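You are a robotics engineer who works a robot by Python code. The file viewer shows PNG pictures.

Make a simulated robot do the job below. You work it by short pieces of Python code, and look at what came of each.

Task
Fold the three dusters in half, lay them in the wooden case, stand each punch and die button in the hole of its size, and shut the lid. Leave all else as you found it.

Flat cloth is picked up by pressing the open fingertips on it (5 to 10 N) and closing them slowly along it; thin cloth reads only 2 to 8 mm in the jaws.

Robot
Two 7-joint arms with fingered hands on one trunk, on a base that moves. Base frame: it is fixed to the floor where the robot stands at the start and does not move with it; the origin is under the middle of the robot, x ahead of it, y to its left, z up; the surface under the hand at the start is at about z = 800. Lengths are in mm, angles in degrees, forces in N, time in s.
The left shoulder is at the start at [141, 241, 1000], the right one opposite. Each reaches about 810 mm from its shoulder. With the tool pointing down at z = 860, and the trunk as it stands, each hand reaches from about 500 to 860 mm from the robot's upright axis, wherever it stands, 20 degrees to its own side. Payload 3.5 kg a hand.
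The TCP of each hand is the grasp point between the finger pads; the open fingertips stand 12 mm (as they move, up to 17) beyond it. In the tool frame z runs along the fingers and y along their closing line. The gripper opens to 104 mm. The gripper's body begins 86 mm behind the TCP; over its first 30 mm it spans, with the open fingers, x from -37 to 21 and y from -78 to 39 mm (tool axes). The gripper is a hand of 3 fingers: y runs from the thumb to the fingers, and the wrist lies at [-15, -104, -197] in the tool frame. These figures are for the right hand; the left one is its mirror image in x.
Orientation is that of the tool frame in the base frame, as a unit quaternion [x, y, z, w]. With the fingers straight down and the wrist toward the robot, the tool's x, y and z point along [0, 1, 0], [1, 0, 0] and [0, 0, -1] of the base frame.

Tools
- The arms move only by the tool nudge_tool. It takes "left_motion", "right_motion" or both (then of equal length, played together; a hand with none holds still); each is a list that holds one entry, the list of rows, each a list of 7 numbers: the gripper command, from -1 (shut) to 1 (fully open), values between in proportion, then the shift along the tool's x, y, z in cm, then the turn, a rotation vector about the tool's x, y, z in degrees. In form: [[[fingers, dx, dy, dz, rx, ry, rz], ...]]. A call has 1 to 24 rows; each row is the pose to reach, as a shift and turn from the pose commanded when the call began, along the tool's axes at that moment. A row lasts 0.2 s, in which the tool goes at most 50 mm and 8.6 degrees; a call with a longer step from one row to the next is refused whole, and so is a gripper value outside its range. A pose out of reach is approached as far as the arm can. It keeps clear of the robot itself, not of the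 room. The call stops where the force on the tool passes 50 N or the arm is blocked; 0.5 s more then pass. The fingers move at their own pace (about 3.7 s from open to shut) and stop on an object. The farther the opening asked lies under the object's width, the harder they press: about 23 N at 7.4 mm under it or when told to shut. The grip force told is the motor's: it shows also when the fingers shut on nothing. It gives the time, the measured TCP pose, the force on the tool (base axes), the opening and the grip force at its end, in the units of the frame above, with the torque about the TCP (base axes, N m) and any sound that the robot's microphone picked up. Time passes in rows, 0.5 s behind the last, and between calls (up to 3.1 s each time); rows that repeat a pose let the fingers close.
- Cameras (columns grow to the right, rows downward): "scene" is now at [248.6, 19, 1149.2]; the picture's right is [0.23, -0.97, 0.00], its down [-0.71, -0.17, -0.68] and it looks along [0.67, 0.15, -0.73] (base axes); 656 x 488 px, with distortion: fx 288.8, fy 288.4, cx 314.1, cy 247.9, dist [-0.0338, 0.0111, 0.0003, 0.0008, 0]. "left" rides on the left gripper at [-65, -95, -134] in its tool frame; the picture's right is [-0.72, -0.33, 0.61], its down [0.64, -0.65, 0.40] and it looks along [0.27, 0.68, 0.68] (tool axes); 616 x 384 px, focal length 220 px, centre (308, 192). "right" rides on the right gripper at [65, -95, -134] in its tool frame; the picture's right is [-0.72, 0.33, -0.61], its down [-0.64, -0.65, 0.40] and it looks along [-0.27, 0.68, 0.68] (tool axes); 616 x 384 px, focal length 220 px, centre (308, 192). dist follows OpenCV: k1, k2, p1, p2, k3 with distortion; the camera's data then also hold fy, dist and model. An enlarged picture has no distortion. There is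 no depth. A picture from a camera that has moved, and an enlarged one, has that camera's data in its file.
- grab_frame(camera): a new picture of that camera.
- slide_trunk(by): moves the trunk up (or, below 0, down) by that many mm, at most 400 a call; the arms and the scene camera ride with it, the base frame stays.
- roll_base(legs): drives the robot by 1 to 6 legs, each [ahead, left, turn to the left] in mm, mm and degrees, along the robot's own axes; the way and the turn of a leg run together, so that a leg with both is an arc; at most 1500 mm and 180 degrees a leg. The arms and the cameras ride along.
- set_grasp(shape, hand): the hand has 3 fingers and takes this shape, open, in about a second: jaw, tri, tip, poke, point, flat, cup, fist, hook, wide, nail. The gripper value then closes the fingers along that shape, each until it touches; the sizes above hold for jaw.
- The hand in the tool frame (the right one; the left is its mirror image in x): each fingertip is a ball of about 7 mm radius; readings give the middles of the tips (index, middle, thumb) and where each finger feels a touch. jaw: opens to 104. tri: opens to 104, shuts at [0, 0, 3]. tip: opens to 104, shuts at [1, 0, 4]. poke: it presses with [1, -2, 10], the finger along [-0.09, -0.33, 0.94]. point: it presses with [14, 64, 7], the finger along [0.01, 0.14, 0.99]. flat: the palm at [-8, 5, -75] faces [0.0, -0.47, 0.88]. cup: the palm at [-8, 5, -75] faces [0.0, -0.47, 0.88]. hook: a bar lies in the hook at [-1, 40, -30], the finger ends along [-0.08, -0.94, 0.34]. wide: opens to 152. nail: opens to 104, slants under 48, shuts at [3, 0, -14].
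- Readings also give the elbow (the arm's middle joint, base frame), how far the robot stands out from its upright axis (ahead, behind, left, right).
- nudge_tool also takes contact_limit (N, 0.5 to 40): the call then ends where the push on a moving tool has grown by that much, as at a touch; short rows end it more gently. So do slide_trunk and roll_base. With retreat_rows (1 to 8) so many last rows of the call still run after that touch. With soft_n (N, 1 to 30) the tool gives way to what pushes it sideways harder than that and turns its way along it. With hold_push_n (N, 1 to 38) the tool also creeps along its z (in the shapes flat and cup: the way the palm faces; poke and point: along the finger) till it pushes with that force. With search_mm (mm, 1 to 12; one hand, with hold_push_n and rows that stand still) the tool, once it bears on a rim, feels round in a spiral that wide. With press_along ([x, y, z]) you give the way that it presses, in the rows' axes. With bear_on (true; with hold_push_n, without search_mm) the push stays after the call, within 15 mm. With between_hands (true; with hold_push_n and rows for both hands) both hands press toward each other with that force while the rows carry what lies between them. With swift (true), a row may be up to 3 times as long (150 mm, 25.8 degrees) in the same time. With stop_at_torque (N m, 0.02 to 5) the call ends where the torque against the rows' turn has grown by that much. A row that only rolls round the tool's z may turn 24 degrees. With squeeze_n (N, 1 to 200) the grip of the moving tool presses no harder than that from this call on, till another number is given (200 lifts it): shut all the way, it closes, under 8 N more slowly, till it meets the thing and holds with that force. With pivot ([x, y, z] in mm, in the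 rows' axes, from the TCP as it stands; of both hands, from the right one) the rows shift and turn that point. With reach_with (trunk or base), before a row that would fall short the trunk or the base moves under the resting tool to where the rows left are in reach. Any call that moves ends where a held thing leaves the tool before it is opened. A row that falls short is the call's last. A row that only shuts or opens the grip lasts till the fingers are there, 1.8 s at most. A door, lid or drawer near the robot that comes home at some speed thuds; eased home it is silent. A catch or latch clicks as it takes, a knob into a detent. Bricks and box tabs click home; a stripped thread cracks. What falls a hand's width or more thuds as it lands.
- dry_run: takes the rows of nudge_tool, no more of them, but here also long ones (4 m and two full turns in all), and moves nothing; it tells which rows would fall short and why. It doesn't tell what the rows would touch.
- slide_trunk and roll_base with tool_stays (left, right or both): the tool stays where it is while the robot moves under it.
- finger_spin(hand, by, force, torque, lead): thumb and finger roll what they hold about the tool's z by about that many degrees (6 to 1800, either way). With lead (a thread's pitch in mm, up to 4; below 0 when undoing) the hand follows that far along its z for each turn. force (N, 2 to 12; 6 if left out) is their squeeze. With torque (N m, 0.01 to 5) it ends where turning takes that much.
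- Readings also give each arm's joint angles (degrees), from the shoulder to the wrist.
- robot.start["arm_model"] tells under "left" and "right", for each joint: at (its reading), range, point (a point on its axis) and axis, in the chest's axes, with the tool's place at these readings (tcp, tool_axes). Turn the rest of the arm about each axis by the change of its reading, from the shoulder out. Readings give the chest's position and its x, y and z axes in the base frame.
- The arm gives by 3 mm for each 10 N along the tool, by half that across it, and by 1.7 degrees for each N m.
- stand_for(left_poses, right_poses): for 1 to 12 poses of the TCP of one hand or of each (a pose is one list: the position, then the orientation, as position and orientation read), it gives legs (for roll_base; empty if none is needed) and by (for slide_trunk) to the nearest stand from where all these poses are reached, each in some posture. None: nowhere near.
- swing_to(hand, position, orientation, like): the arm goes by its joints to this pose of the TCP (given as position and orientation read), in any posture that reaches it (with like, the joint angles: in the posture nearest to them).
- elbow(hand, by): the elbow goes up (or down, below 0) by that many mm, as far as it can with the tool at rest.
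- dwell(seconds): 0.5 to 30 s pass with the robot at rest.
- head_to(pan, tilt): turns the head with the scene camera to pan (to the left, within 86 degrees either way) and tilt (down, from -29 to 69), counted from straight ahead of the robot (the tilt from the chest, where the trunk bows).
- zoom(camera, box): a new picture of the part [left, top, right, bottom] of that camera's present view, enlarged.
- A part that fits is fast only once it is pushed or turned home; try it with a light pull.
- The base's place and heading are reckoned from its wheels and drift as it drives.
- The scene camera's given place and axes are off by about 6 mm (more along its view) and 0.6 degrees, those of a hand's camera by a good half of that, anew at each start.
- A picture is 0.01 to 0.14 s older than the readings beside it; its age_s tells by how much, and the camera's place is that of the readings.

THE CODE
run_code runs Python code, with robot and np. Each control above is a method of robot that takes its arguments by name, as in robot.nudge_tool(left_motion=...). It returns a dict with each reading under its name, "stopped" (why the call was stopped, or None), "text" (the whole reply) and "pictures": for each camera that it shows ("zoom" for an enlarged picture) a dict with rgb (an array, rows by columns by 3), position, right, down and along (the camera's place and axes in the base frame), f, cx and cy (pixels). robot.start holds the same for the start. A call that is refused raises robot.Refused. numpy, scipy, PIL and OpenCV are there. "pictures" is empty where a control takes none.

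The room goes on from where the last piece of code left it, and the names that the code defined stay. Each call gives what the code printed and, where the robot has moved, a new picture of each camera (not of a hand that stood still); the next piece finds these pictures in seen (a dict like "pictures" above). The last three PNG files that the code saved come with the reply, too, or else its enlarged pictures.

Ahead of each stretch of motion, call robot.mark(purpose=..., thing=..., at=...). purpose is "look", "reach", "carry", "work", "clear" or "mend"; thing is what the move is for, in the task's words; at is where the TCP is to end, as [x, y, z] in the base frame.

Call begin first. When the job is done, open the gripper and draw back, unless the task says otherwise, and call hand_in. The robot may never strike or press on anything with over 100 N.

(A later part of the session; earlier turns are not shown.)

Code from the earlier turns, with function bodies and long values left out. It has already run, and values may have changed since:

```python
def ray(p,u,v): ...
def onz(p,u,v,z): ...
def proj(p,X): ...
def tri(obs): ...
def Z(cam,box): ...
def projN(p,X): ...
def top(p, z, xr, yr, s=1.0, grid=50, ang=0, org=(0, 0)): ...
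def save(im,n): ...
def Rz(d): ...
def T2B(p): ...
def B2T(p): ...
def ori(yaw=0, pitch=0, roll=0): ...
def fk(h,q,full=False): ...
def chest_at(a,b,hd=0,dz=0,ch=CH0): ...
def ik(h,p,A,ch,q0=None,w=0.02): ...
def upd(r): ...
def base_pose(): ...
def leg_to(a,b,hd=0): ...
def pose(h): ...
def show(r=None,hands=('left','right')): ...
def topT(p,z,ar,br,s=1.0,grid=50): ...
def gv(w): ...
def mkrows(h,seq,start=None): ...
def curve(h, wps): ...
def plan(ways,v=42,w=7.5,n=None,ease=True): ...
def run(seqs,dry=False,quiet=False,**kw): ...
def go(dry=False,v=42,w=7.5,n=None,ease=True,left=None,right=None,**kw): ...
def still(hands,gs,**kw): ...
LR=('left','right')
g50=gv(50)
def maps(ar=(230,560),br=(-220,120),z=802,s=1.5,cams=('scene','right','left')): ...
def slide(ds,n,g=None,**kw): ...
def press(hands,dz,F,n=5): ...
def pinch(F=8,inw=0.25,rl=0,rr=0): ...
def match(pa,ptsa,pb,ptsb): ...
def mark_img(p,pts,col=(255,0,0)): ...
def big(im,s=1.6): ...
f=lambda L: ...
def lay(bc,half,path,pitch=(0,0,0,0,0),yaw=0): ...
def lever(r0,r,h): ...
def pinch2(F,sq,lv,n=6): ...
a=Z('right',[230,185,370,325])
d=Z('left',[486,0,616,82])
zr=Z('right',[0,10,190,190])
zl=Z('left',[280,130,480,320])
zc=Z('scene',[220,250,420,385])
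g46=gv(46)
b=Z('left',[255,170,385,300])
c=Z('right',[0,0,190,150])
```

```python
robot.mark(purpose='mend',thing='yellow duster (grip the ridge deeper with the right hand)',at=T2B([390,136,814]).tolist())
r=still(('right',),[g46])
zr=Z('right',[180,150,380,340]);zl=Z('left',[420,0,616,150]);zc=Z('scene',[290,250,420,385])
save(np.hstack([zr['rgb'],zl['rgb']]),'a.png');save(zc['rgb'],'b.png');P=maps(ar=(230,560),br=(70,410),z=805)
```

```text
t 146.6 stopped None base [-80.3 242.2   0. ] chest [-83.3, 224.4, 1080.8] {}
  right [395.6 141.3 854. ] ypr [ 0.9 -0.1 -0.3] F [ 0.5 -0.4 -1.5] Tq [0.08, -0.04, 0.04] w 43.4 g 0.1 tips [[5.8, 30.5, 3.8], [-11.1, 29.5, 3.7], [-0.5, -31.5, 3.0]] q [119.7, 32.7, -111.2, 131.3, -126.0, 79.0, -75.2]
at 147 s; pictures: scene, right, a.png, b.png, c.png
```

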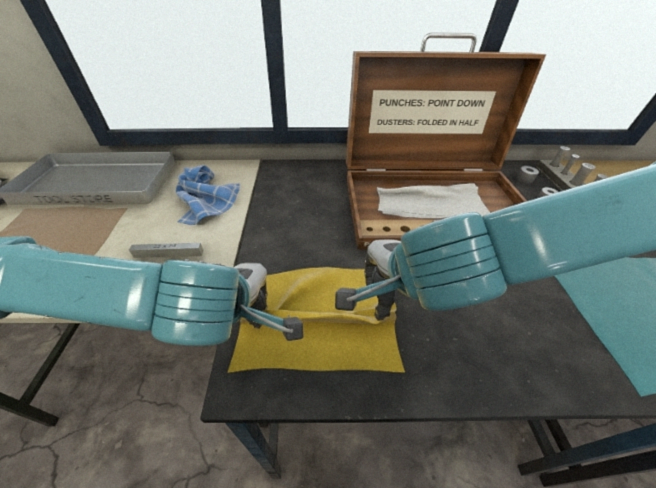

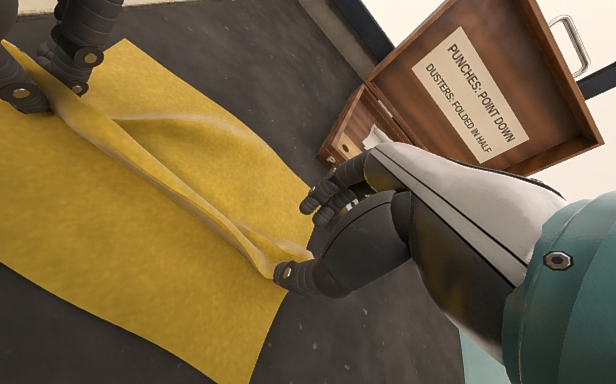

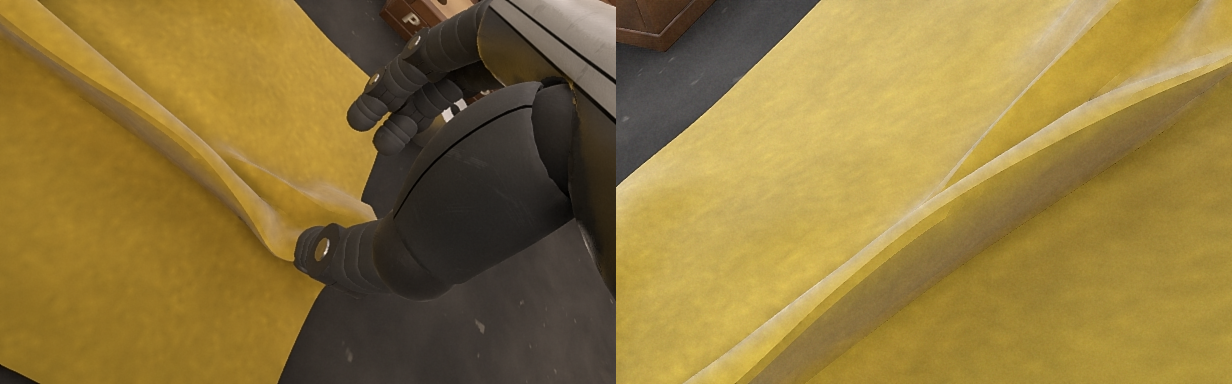

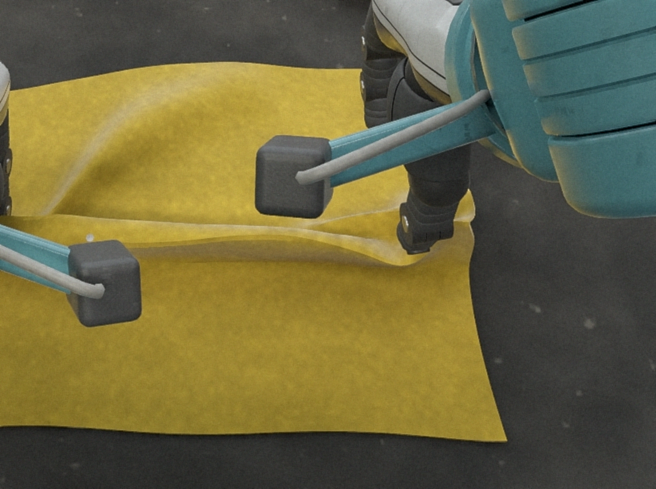

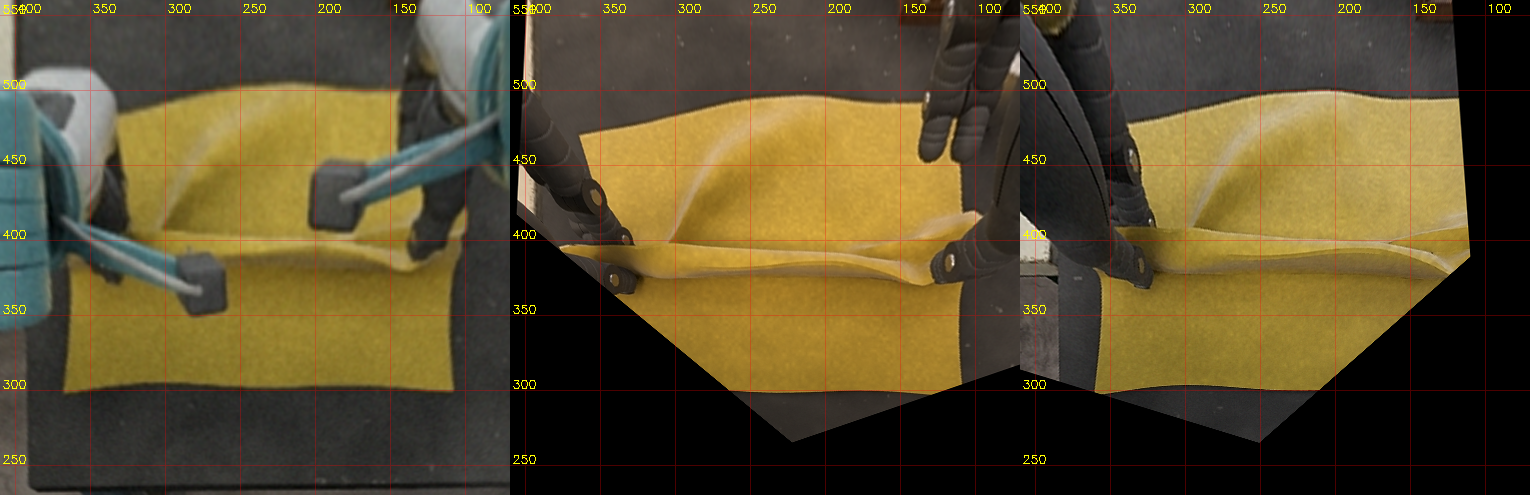

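```python
r=go(right=[([392,140,838],ori(1,0.5),g46),([391,140,814.3],ori(1,0.5),g46)],v=12)
r=still(('right',),[-1]*5,squeeze_n=7)
b=Z('right',[230,170,370,310]);c=Z('left',[426,0,616,150])
save(np.hstack([b['rgb'],c['rgb']]),'a.png')
```

```text
t 147.9 stopped None base [-80.3 242.2   0. ] chest [-83.3, 224.4, 1080.8] {}
  right [391.1 139.9 814.4] ypr [0.9 0.4 0.3] F [ 0.9 -0.4 -0.4] Tq [0.06, 0.08, 0.06] w 43.4 g 0.0 tips [[5.8, 30.5, 3.8], [-11.1, 29.5, 3.7], [-0.5, -31.5, 3.0]] q [114.2, 32.2, -114.8, 131.4, -134.7, 78.6, -71.4]
t 151.3 stopped None base [-80.3 242.2   0. ] chest [-83.4, 224.4, 1080.8] {}
  right [391.2 140.1 815.1] ypr [0.9 0.4 0.3] F [1.1 0.1 0.7] Tq [0.03, 0.03, 0.03] w 0.0 g 6.8 tips [[7.4, 4.1, 4.1], [-12.1, 3.0, 5.2], [-1.3, -10.7, 4.2]] q [114.3, 32.2, -114.7, 131.4, -134.6, 78.6, -71.5]
at 151 s; pictures: scene, right, a.png
```

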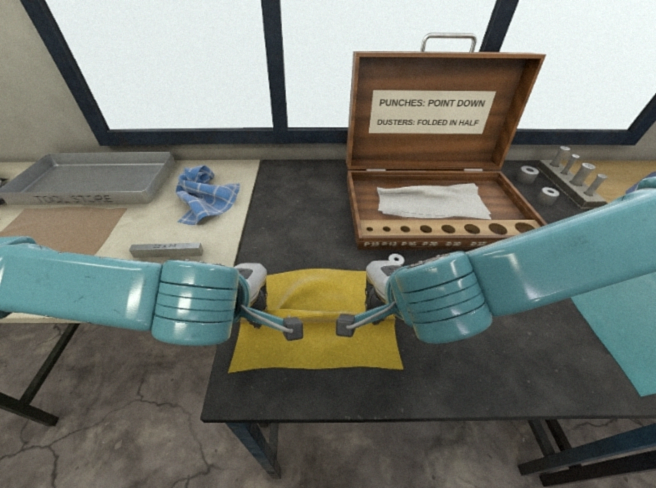

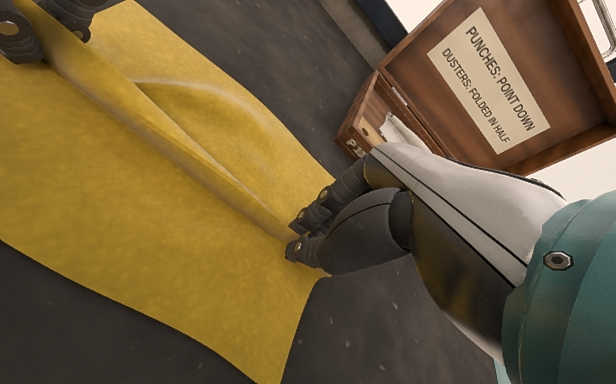

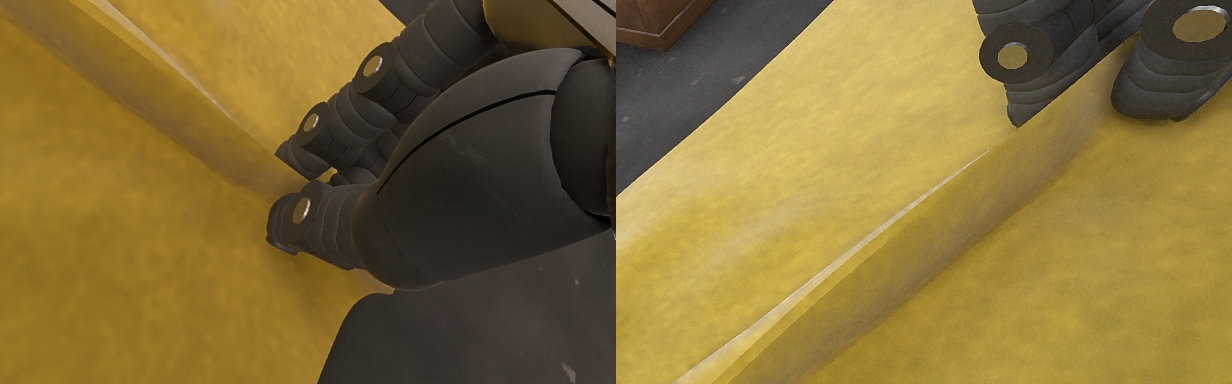

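```python
robot.mark(purpose='work',thing='yellow duster (fold by lifting its midline)',at=T2B([440,146,975]).tolist())
r=go(left=[([386,329,845],ori(1,0),-1),([395,331,910],ori(0.5,0),-1),([440,334,975],ori(0,0),-1)],right=[([391,142,845],ori(1,0),-1),([397,145,910],ori(0.5,0),-1),([440,148,975],ori(0,0),-1)],v=24)
zc=Z('scene',[215,160,425,290])
```

```text
t 153.8 stopped None base [-80.3 242.2   0. ] chest [-83.6, 224.3, 1081.7] {}
  left [439.2 333.8 975.1] ypr [-0.2  0.3  0. ] F [-0.3 -0.3 -0.2] Tq [0.04, -0.05, 0.04] w 0.0 g 6.8 tips [[-7.4, 2.0, 4.3], [10.8, 3.4, 5.2], [0.1, -11.5, 3.9]] q [108.3, 32.2, -75.1, 118.6, 63.5, -99.2, 80.3]
  right [439.4 148.9 974.4] ypr [ 0.2  0.  -0.3] F [ 0.3 -0.8 -1.4] Tq [0.12, -0.07, 0.07] w 0.0 g 7.5 tips [[6.9, 3.8, 3.8], [-12.1, 3.0, 5.2], [-1.3, -10.7, 4.2]] q [130.9, 32.3, -100.4, 118.2, -105.6, 80.6, -92.2]
at 155 s; pictures: scene, right, left, 251_zoom.png
```

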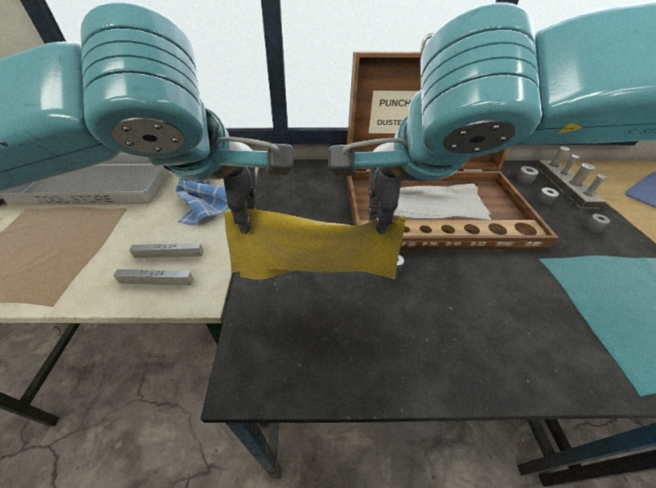

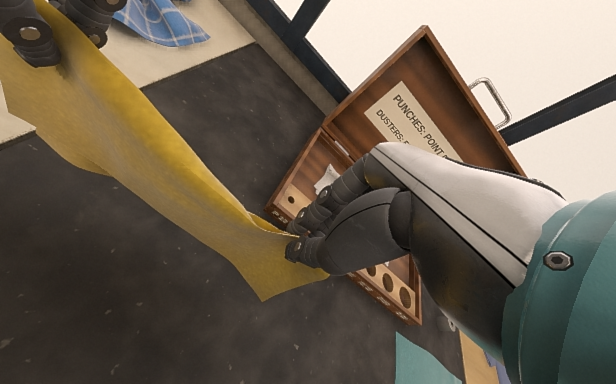

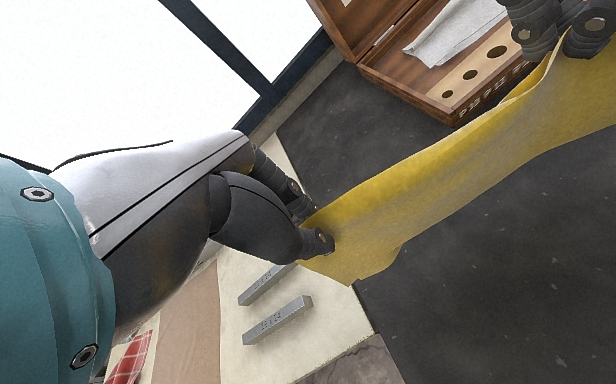

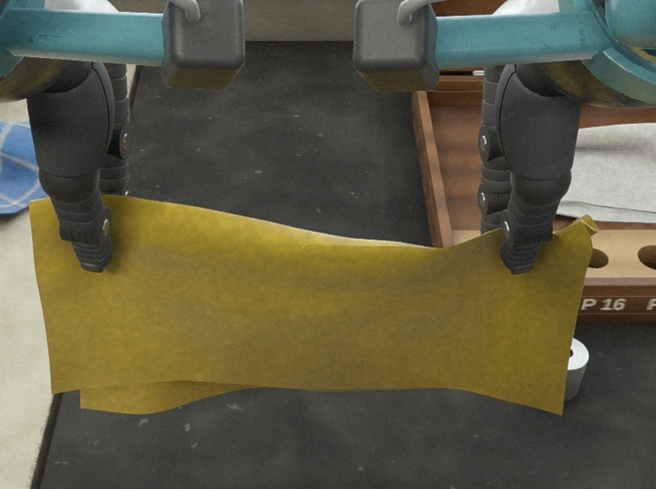

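```python
robot.mark(purpose='carry',thing='yellow duster into the case',at=T2B([748,-150,838]).tolist())
r=upd(robot.roll_base(legs=[leg_to(-14,-57)]));show()
P=maps(ar=(440,830),br=(-270,160),z=826,s=1.2,cams=('scene','right','left'))
```

```text
t 157.1 stopped None base [-12.1 -54.3   0.7] chest [91.7, -22.1, 1081.7] {}
  left [505.5  42.5 974.8] ypr [0.4 0.3 0. ] F [ 0.1 -0.   0.4] Tq [0.02, 0.04, 0.03] w 0.0 g 6.8 tips [[-7.4, 2.0, 4.3], [11.3, 4.6, 4.5], [0.1, -11.5, 3.9]] q [108.3, 32.2, -75.1, 118.7, 63.4, -99.2, 80.4]
  right [ 507.3 -142.5  974.3] ypr [ 0.7  0.1 -0.4] F [ 0.9 -0.5 -1.5] Tq [0.08, 0.03, 0.05] w 0.0 g 6.6 tips [[6.9, 3.8, 3.8], [-12.1, 3.0, 5.2], [-1.3, -10.7, 4.2]] q [130.9, 32.3, -100.4, 118.2, -105.7, 80.6, -92.1]
at 158 s; pictures: scene, right, left, c.png
```

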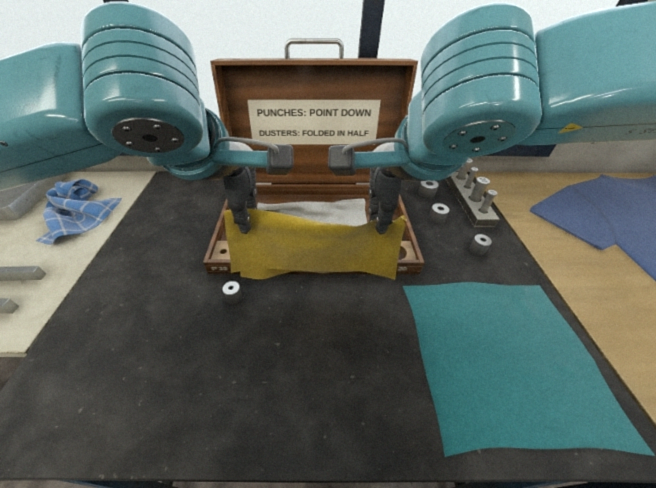

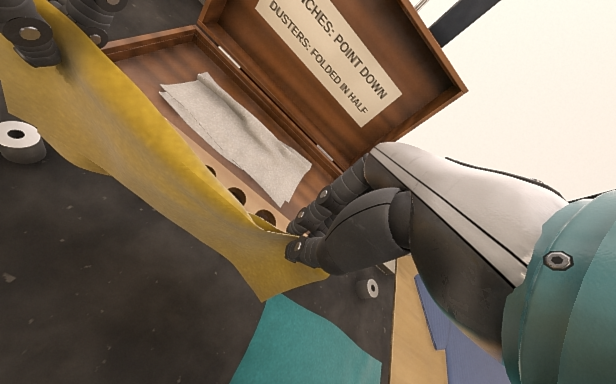

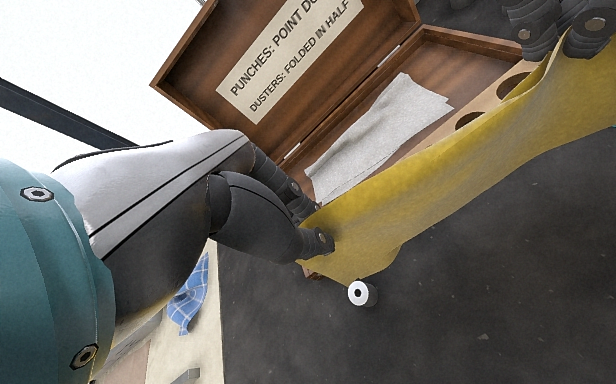

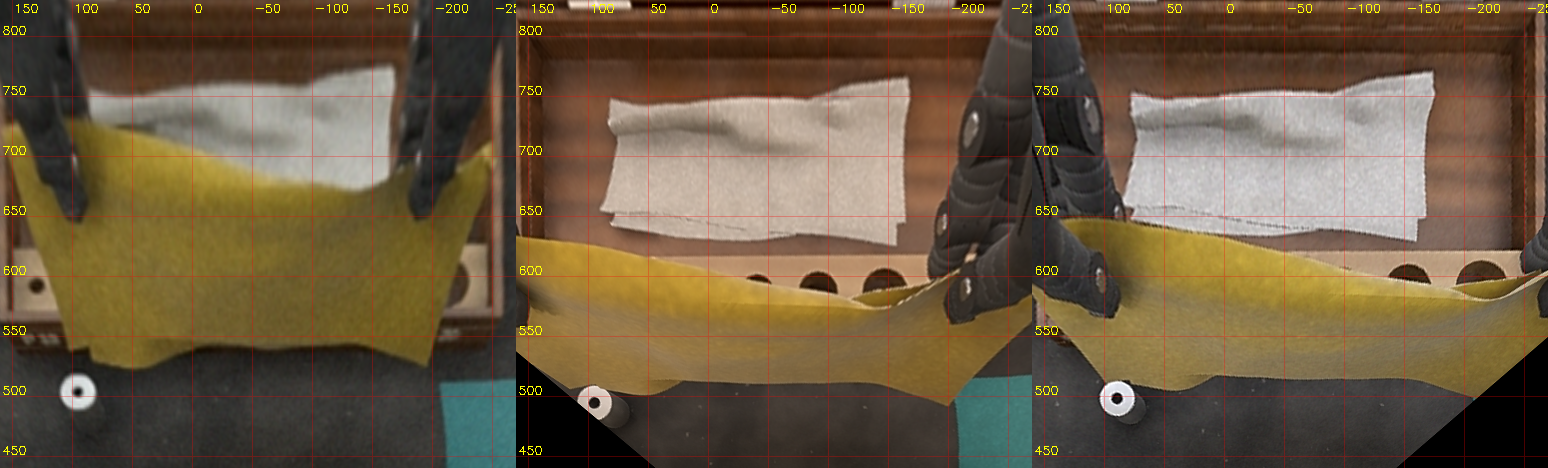

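```python
Wl,Wr=lay(-50,93,[(600,960),(648,922),(690,882),(730,850),(747,837)])
r=go(left=Wl,right=Wr,v=20)
P=maps(ar=(540,830),br=(-270,160),z=815,s=1.2)
```

```text
t 162.0 stopped None base [-12.  -54.6   0.7] chest [92.0, -22.5, 1081.5] {}
  left [747.   42.4 837.1] ypr [-0.2 -0.  -0.2] F [-0.5  0.2 -0.1] Tq [-0.02, -0.07, 0.01] w 0.0 g 6.9 tips [[-7.4, 2.0, 4.3], [11.3, 4.6, 4.5], [0.1, -11.5, 3.9]] q [96.4, 5.0, -79.1, 39.4, 54.9, -59.8, 38.9]
  right [ 747.  -143.5  837.2] ypr [ 0.1 -0.1  0.2] F [-0.1 -0.3 -0.6] Tq [0.03, -0.04, 0.04] w 0.0 g 7.5 tips [[6.9, 3.8, 3.8], [-12.1, 3.0, 5.2], [-1.3, -10.7, 4.2]] q [104.2, 5.8, -102.2, 41.1, -106.3, 53.1, -134.5]
at 162 s; pictures: scene, right, left, c.png
```

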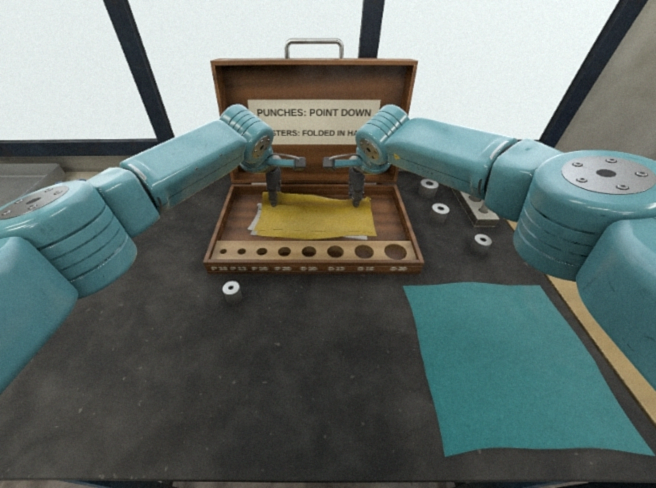

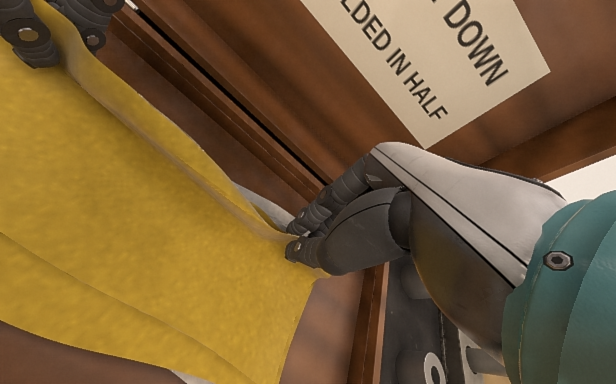

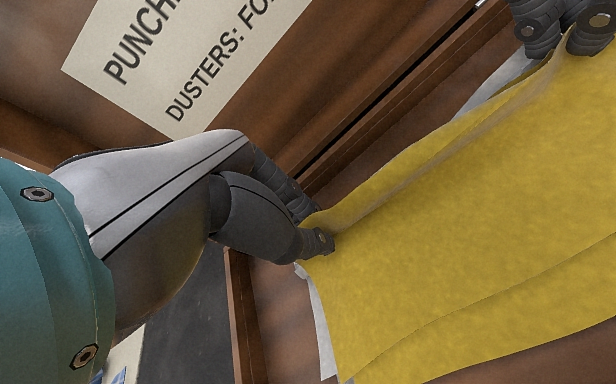

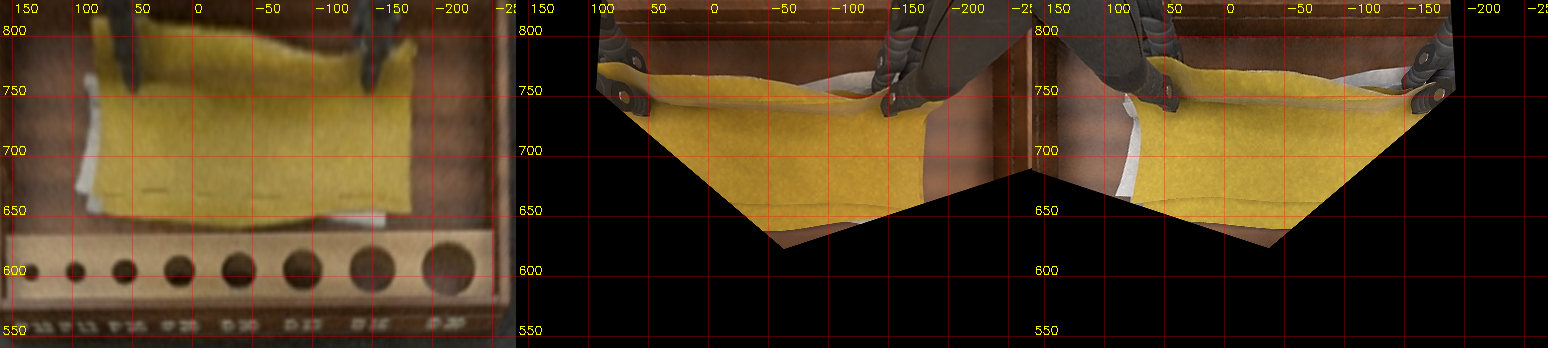

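```python
robot.mark(purpose='clear',thing='yellow duster',at=T2B([700,-150,915]).tolist())
g22=gv(22)
r=still(LR,[g22])
def both(path,bl,br,g): return dict(left=[([a,bl,z],ori(0,0),g if gg is None else gg) for a,z,gg in path],right=[([a,br,z],ori(0,0),g if gg is None else gg) for a,z,gg in path])
r=go(**both([(758,843,None),(768,855,None),(766,885,None),(700,920,None)],43,-143,g22),v=18)
SY=maps(ar=(540,830),br=(-270,160),z=815,s=1.2)
c=Z('scene',[235,180,385,250]);save(c['rgb'],'b.png')
```

```text
t 163.3 stopped None base [-12.  -54.7   0.7] chest [92.1, -22.5, 1081.5] {}
  left [747.2  42.5 836.9] ypr [-0.2  0.1  0.1] F [-0.2 -0.2  0.1] Tq [0.04, -0.02, 0.04] w 23.5 g 0.0 tips [[-6.5, 18.5, 4.0], [11.3, 17.4, 4.8], [1.0, -18.4, 3.0]] q [96.4, 5.1, -79.2, 39.5, 54.8, -59.8, 39.0]
  right [ 747.1 -143.5  837.2] ypr [ 0.1 -0.1  0.2] F [-0.1 -0.4 -0.7] Tq [0.05, -0.05, 0.03] w 22.6 g 0.1 tips [[6.2, 17.9, 3.4], [-11.1, 18.3, 3.5], [0.1, -19.7, 2.6]] q [104.2, 5.8, -102.3, 41.2, -106.3, 53.1, -134.4]
t 166.4 stopped None base [-12.  -54.7   0.7] chest [92.1, -22.5, 1081.4] {}
  left [699.9  43.  920.6] ypr [ 0.2 -0.  -0.2] F [ 0.  -0.2 -0.4] Tq [0.03, -0.04, 0.04] w 23.4 g 0.0 tips [[-6.5, 18.5, 4.0], [11.3, 17.4, 4.8], [1.0, -18.4, 3.0]] q [103.7, 16.2, -79.9, 65.3, 57.4, -74.0, 50.3]
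  right [ 699.5 -141.6  919.6] ypr [-0.   0.3 -0.3] F [ 0.7 -1.  -0.8] Tq [0.14, 0.03, 0.1] w 22.6 g 0.1 tips [[6.2, 17.9, 3.4], [-11.1, 18.3, 3.5], [0.1, -19.7, 2.6]] q [115.5, 16.0, -102.1, 66.5, -107.7, 63.7, -122.1]
at 166 s; pictures: scene, right, left, c.png, b.png
```

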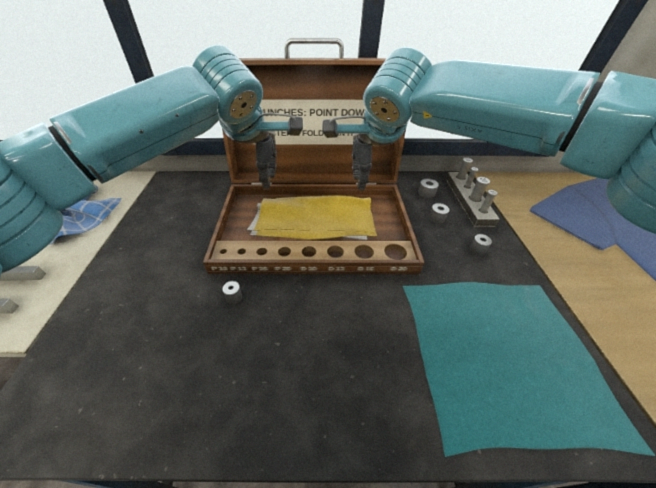

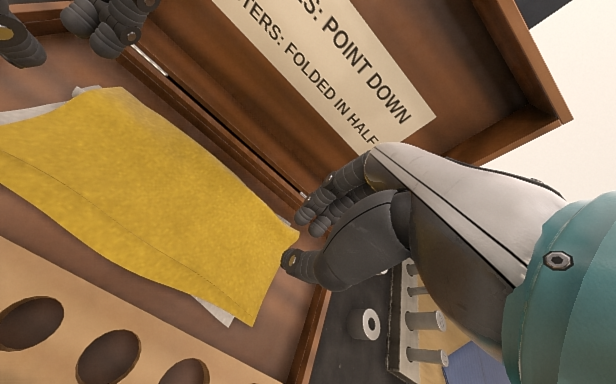

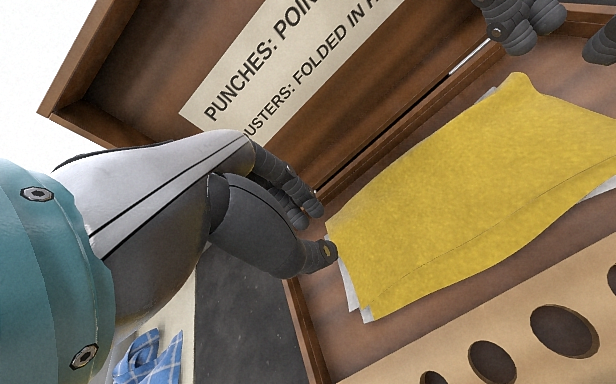

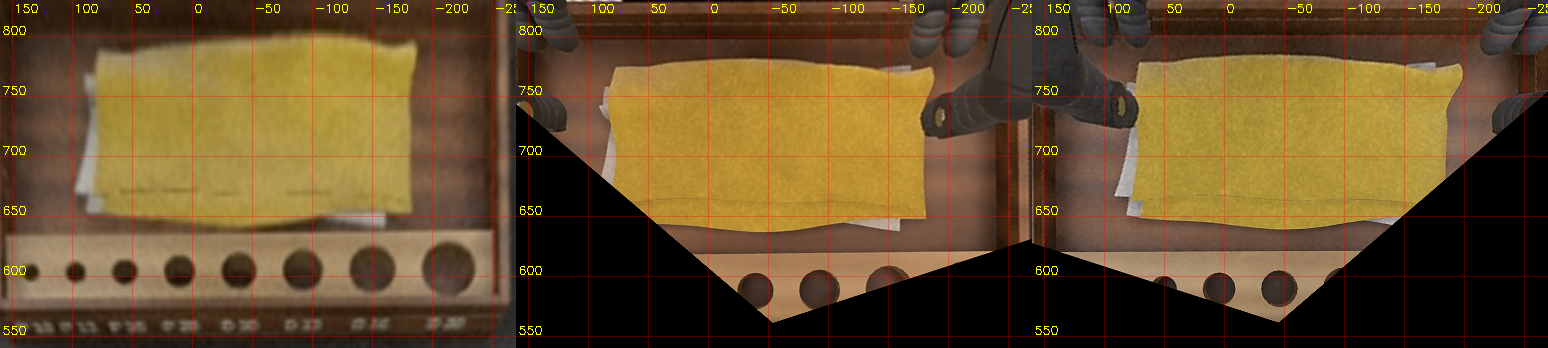

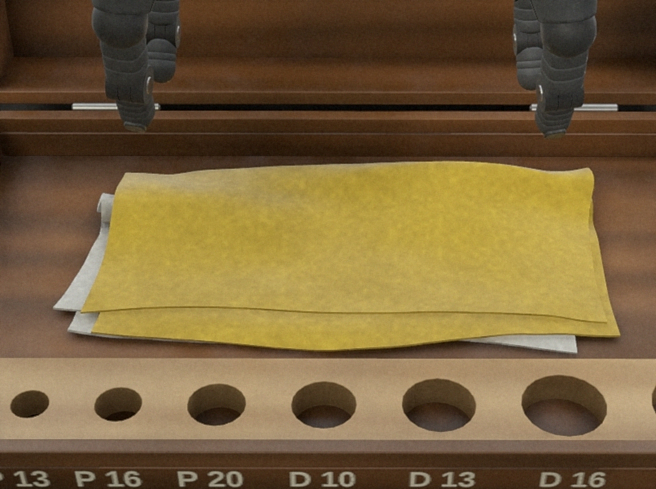

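```python
robot.mark(purpose='reach',thing='teal duster',at=T2B([400,-450,812]).tolist())
g88=gv(88)
r=go(left=[([600,45,915],ori(0.7,0),g50),([468,50,890],ori(0.7,0.6),g88)],right=[([600,-145,915],ori(0.7,0),g50),([470,-148,890],ori(0.7,0.6),g88)],v=36)
r=upd(robot.roll_base(legs=[leg_to(-81,-352)]));show()
P=maps(ar=(230,560),br=(-520,-180))
```

```text
t 168.7 stopped None base [-12.  -54.6   0.7] chest [92.0, -22.6, 1081.8] {}
  left [467.9  50.2 890.1] ypr [0.8 0.8 0.1] F [-0.2 -0.3  0. ] Tq [0.06, -0.04, 0.05] w 86.6 g 0.0 tips [[-6.0, 50.4, 3.1], [10.9, 51.0, 3.8], [-0.3, -50.6, 2.7]] q [99.3, 36.1, -82.8, 131.0, 51.7, -97.6, 90.1]
  right [ 469.5 -148.2  890.6] ypr [0.7 0.4 0.4] F [ 0.8 -0.8 -0.3] Tq [0.13, 0.07, 0.09] w 89.3 g 0.0 tips [[5.8, 50.7, 3.9], [-11.0, 50.4, 4.0], [0.6, -52.3, 3.2]] q [122.0, 33.8, -105.9, 130.4, -120.4, 80.9, -78.4]
t 171.0 stopped None base [ -86.5 -362.7    0.2] chest [144.3, -330.2, 1081.8] {}
  left [ 398.7 -256.5  889.9] ypr [0.4 0.8 0.1] F [-0.2 -0.4  0.1] Tq [0.06, -0.01, 0.05] w 87.4 g 0.1 tips [[-6.1, 49.9, 4.1], [10.9, 51.0, 3.8], [0.2, -52.4, 3.1]] q [99.3, 36.1, -82.8, 130.9, 51.7, -97.6, 90.0]
  right [ 399.6 -454.5  890.8] ypr [0.2 0.3 0.3] F [ 0.5 -0.2 -0.6] Tq [0.02, 0.03, 0.02] w 89.9 g 0.1 tips [[5.8, 50.7, 3.9], [-10.8, 51.1, 4.5], [0.6, -52.3, 3.2]] q [122.0, 33.7, -105.9, 130.2, -120.3, 80.8, -78.6]
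at 171 s; pictures: scene, right, left, c.png
```

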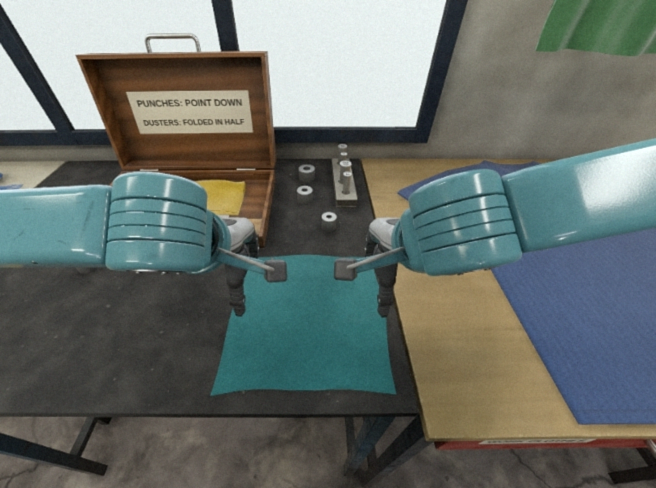

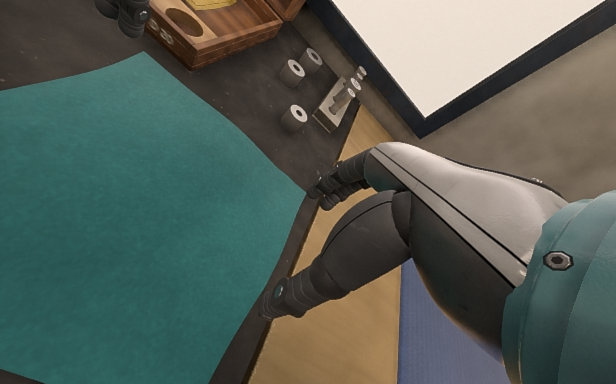

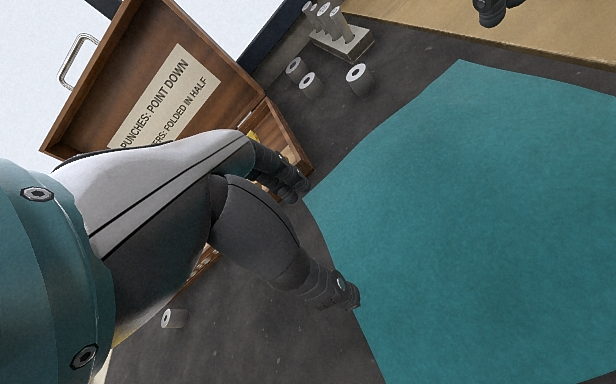

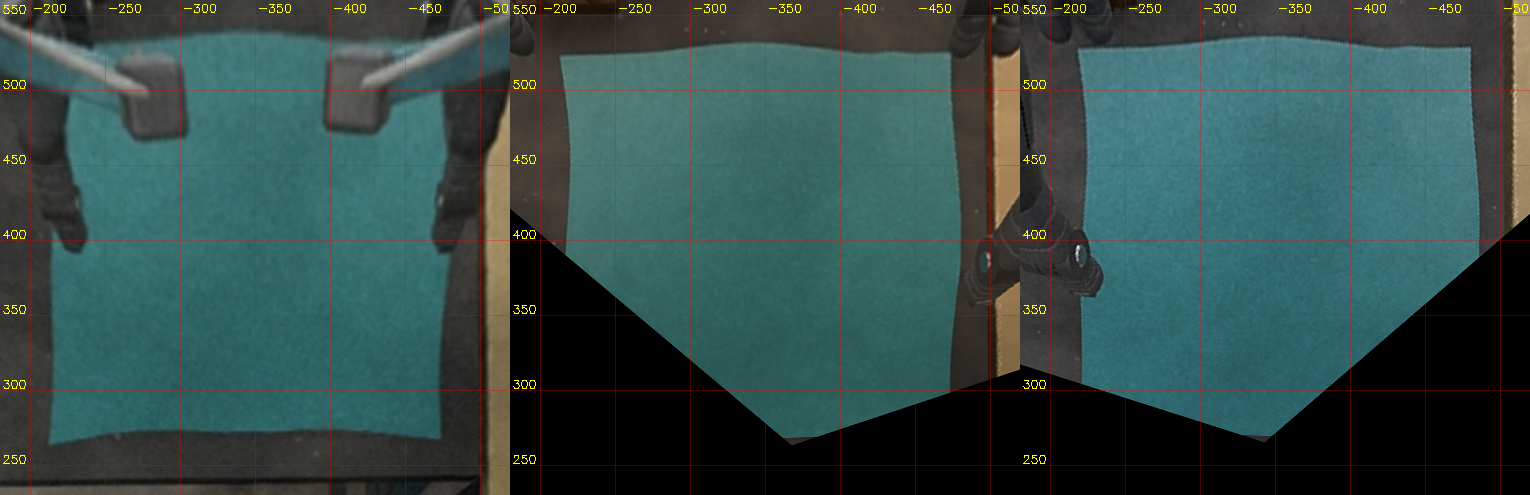

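```python
r=go(left=[([398.5,-253,850],ori(0,0.5),g88),([398.5,-253,830],ori(0,0.5),g88)],right=[([399,-449,850],ori(0,0.5),g88),([399,-449,830],ori(0,0.5),g88)],v=24)
r0=r
r=press(LR,13,6,n=4)
lv={h:lever(r0,r,h) for h in LR};print(lv)
robot.mark(purpose='work',thing='teal duster (pinch up the midline)',at=T2B([399,-449,812]).tolist())
r=pinch2(6,7.5,{h:lv[h]*0.45 for h in LR},n=8)
a=Z('right',[220,165,380,325]);b=Z('left',[245,160,405,320]);c=Z('right',[0,0,190,120]);d=Z('left',[426,0,616,120])
save(np.vstack([np.hstack([a['rgb'],b['rgb']]),np.hstack([d['rgb'],c['rgb']])]),'a.png');P=maps(ar=(230,560),br=(-520,-180))
```

```text
t 172.4 stopped None base [ -86.6 -363.2    0.3] chest [144.4, -330.5, 1081.8] {}
  left [ 398.6 -253.2  829.6] ypr [-0.2  0.8  0.1] F [-0.1 -0.6  0.2] Tq [0.09, -0.0, 0.07] w 87.4 g 0.0 tips [[-6.1, 49.9, 4.1], [10.9, 51.0, 3.8], [0.2, -52.4, 3.1]] q [91.9, 37.4, -88.3, 130.3, 40.9, -92.9, 90.6]
  right [ 398.9 -449.4  830. ] ypr [ 0.2  0.3 -0.1] F [ 0.3 -0.  -0.2] Tq [-0.0, 0.02, 0.02] w 89.9 g 0.1 tips [[5.8, 50.7, 3.9], [-10.8, 51.1, 4.5], [0.6, -52.3, 3.2]] q [114.2, 30.7, -111.1, 128.7, -131.1, 80.1, -73.8]
t 174.1 stopped None base [ -86.6 -363.2    0.3] chest [143.6, -330.9, 1081.9] {}
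  left [ 398.7 -253.   811.5] ypr [-0.   0.6 -0. ] F [0.8 0.6 6.4] Tq [0.1, 0.11, 0.12] w 86.7 g 0.0 tips [[-6.1, 49.9, 4.1], [10.9, 51.0, 3.8], [0.2, -52.4, 3.1]] q [89.5, 37.3, -89.7, 129.3, 37.7, -91.6, 90.8]
  right [ 399.  -449.5  811.8] ypr [ 0.2  0.5 -0.2] F [-1.5 -1.7  5.6] Tq [-0.04, -0.15, -0.01] w 86.7 g 0.1 tips [[5.8, 50.7, 3.9], [-10.8, 51.1, 4.5], [0.3, -52.8, 1.9]] q [111.7, 30.1, -112.7, 127.8, -134.6, 79.8, -72.6]
{'left': np.float64(-18.239029606810004), 'right': np.float64(29.0473442394829)}
t 179.0 stopped None base [ -86.6 -363.2    0.3] chest [143.0, -331.1, 1082.0] {}
  left [ 396.1 -254.   811.9] ypr [-0.3  0.2 -0.1] F [-4.3 -0.3  7.7] Tq [0.07, 0.23, 0.03] w 23.7 g 7.8 tips [[-6.0, 5.1, 3.2], [10.5, 22.9, 2.7], [-0.2, -21.3, 3.4]] q [89.4, 37.3, -89.4, 129.4, 38.4, -91.5, 90.6]
  right [ 396.9 -448.6  812.3] ypr [0.4 0.3 0.3] F [-3.   0.1  5.3] Tq [0.0, 0.29, 0.03] w 31.8 g 7.2 tips [[6.0, 6.8, 1.2], [-11.2, 20.4, 2.6], [-0.5, -32.6, 3.2]] q [111.6, 30.4, -112.5, 128.0, -134.4, 79.3, -72.6]
at 180 s; pictures: scene, right, left, a.png, c.png
```

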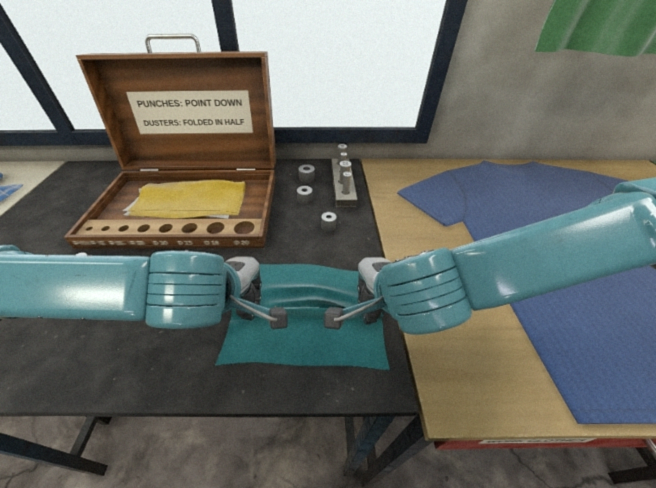

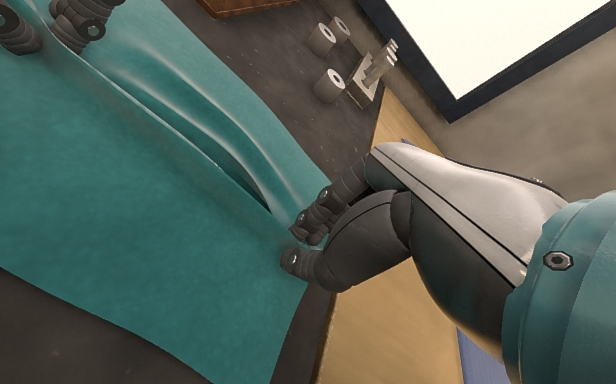

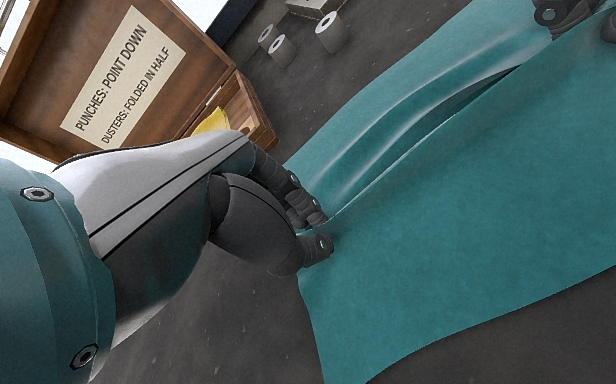

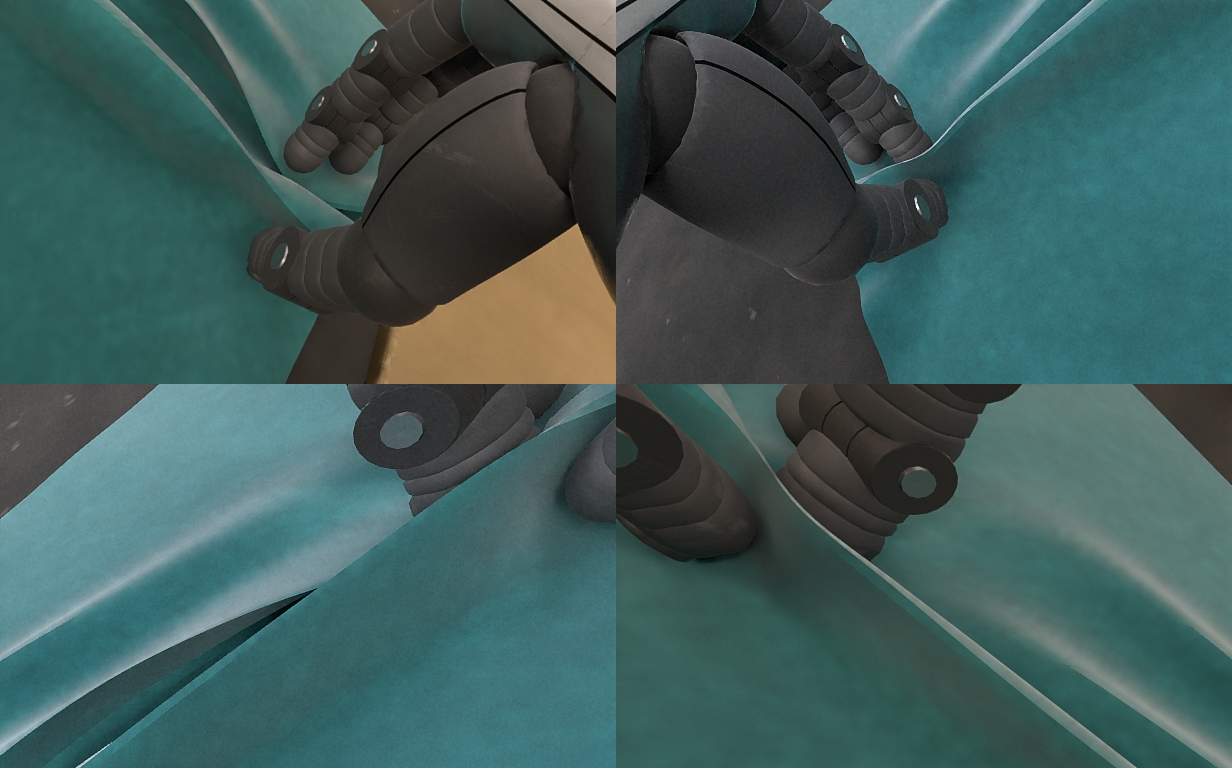

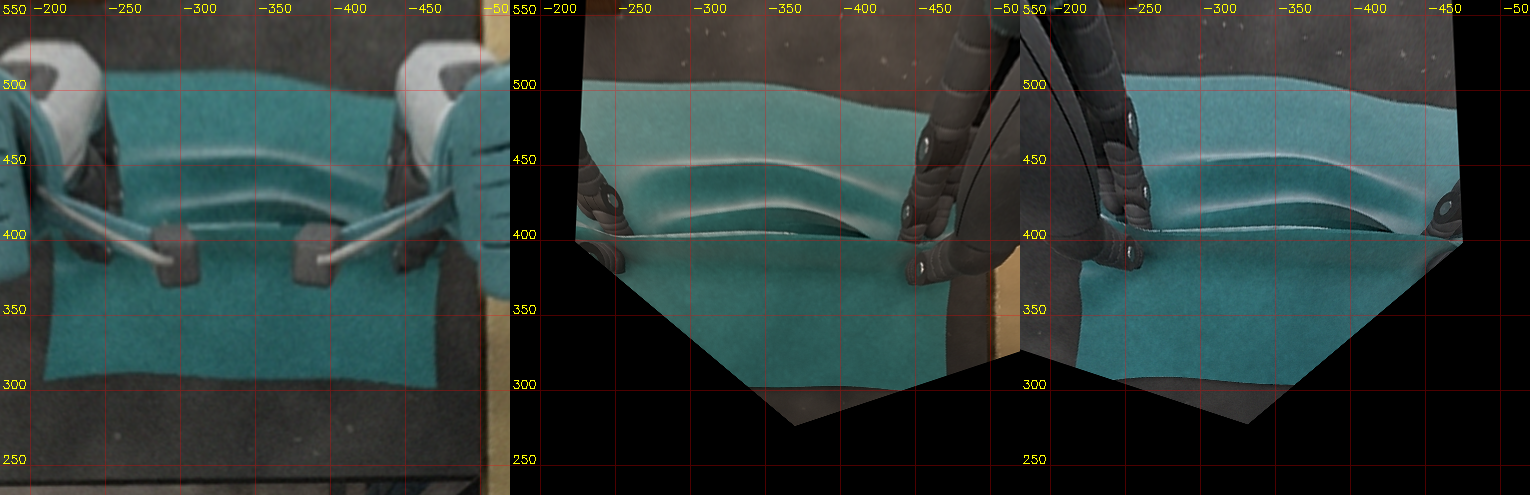

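```python
robot.mark(purpose='mend',thing='teal duster (centre the grip on the midline)',at=T2B([394,-449,845]).tolist())
g58=gv(58)
def rel(h,d,g,R=None):
    p,A=pose(h);return (B2T(p)+d,A if R is None else R,g)
sq={}
for h,w0,da in(('left',28,9),('right',35,-3)):
    p,A=pose(h);sq[h]=[(p+T2B(d),ori(0,0.3),g) for d,g in(([0,0,5],gv(w0)),([0,0,14],gv(w0)),([da*.3,0,24],g58),([da*.8,0,31],g58),([da,0,33],g58),([da,0,33],g58))]
r=run(sq)
a=Z('right',[200,145,400,345]);b=Z('left',[225,140,425,340]);c=Z('scene',[205,250,405,385])
save(np.hstack([b['rgb'],a['rgb']]),'a.png');save(c['rgb'],'b.png');P=maps(ar=(230,560),br=(-520,-180),z=806)
```

```text
t 182.0 stopped None base [ -86.6 -363.2    0.3] chest [144.4, -330.5, 1081.7] {}
  left [ 407.3 -253.2  841.7] ypr [ 0.2  0.2 -0.1] F [-0.1  0.2 -0.7] Tq [-0.04, -0.07, 0.01] w 56.6 g 0.0 tips [[-6.1, 36.4, 4.5], [11.3, 36.1, 3.6], [1.0, -37.6, 2.9]] q [92.4, 37.0, -85.7, 128.6, 43.5, -93.4, 88.6]
  right [ 395.4 -449.3  843.2] ypr [-0.2  0.7 -0.1] F [ 1.   0.  -1.6] Tq [-0.01, 0.0, 0.01] w 57.4 g 0.1 tips [[5.9, 36.2, 4.8], [-10.7, 36.1, 4.2], [0.1, -36.7, 2.7]] q [115.3, 30.9, -109.4, 130.0, -129.2, 81.9, -73.6]
at 182 s; pictures: scene, right, left, a.png, b.png, c.png
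```

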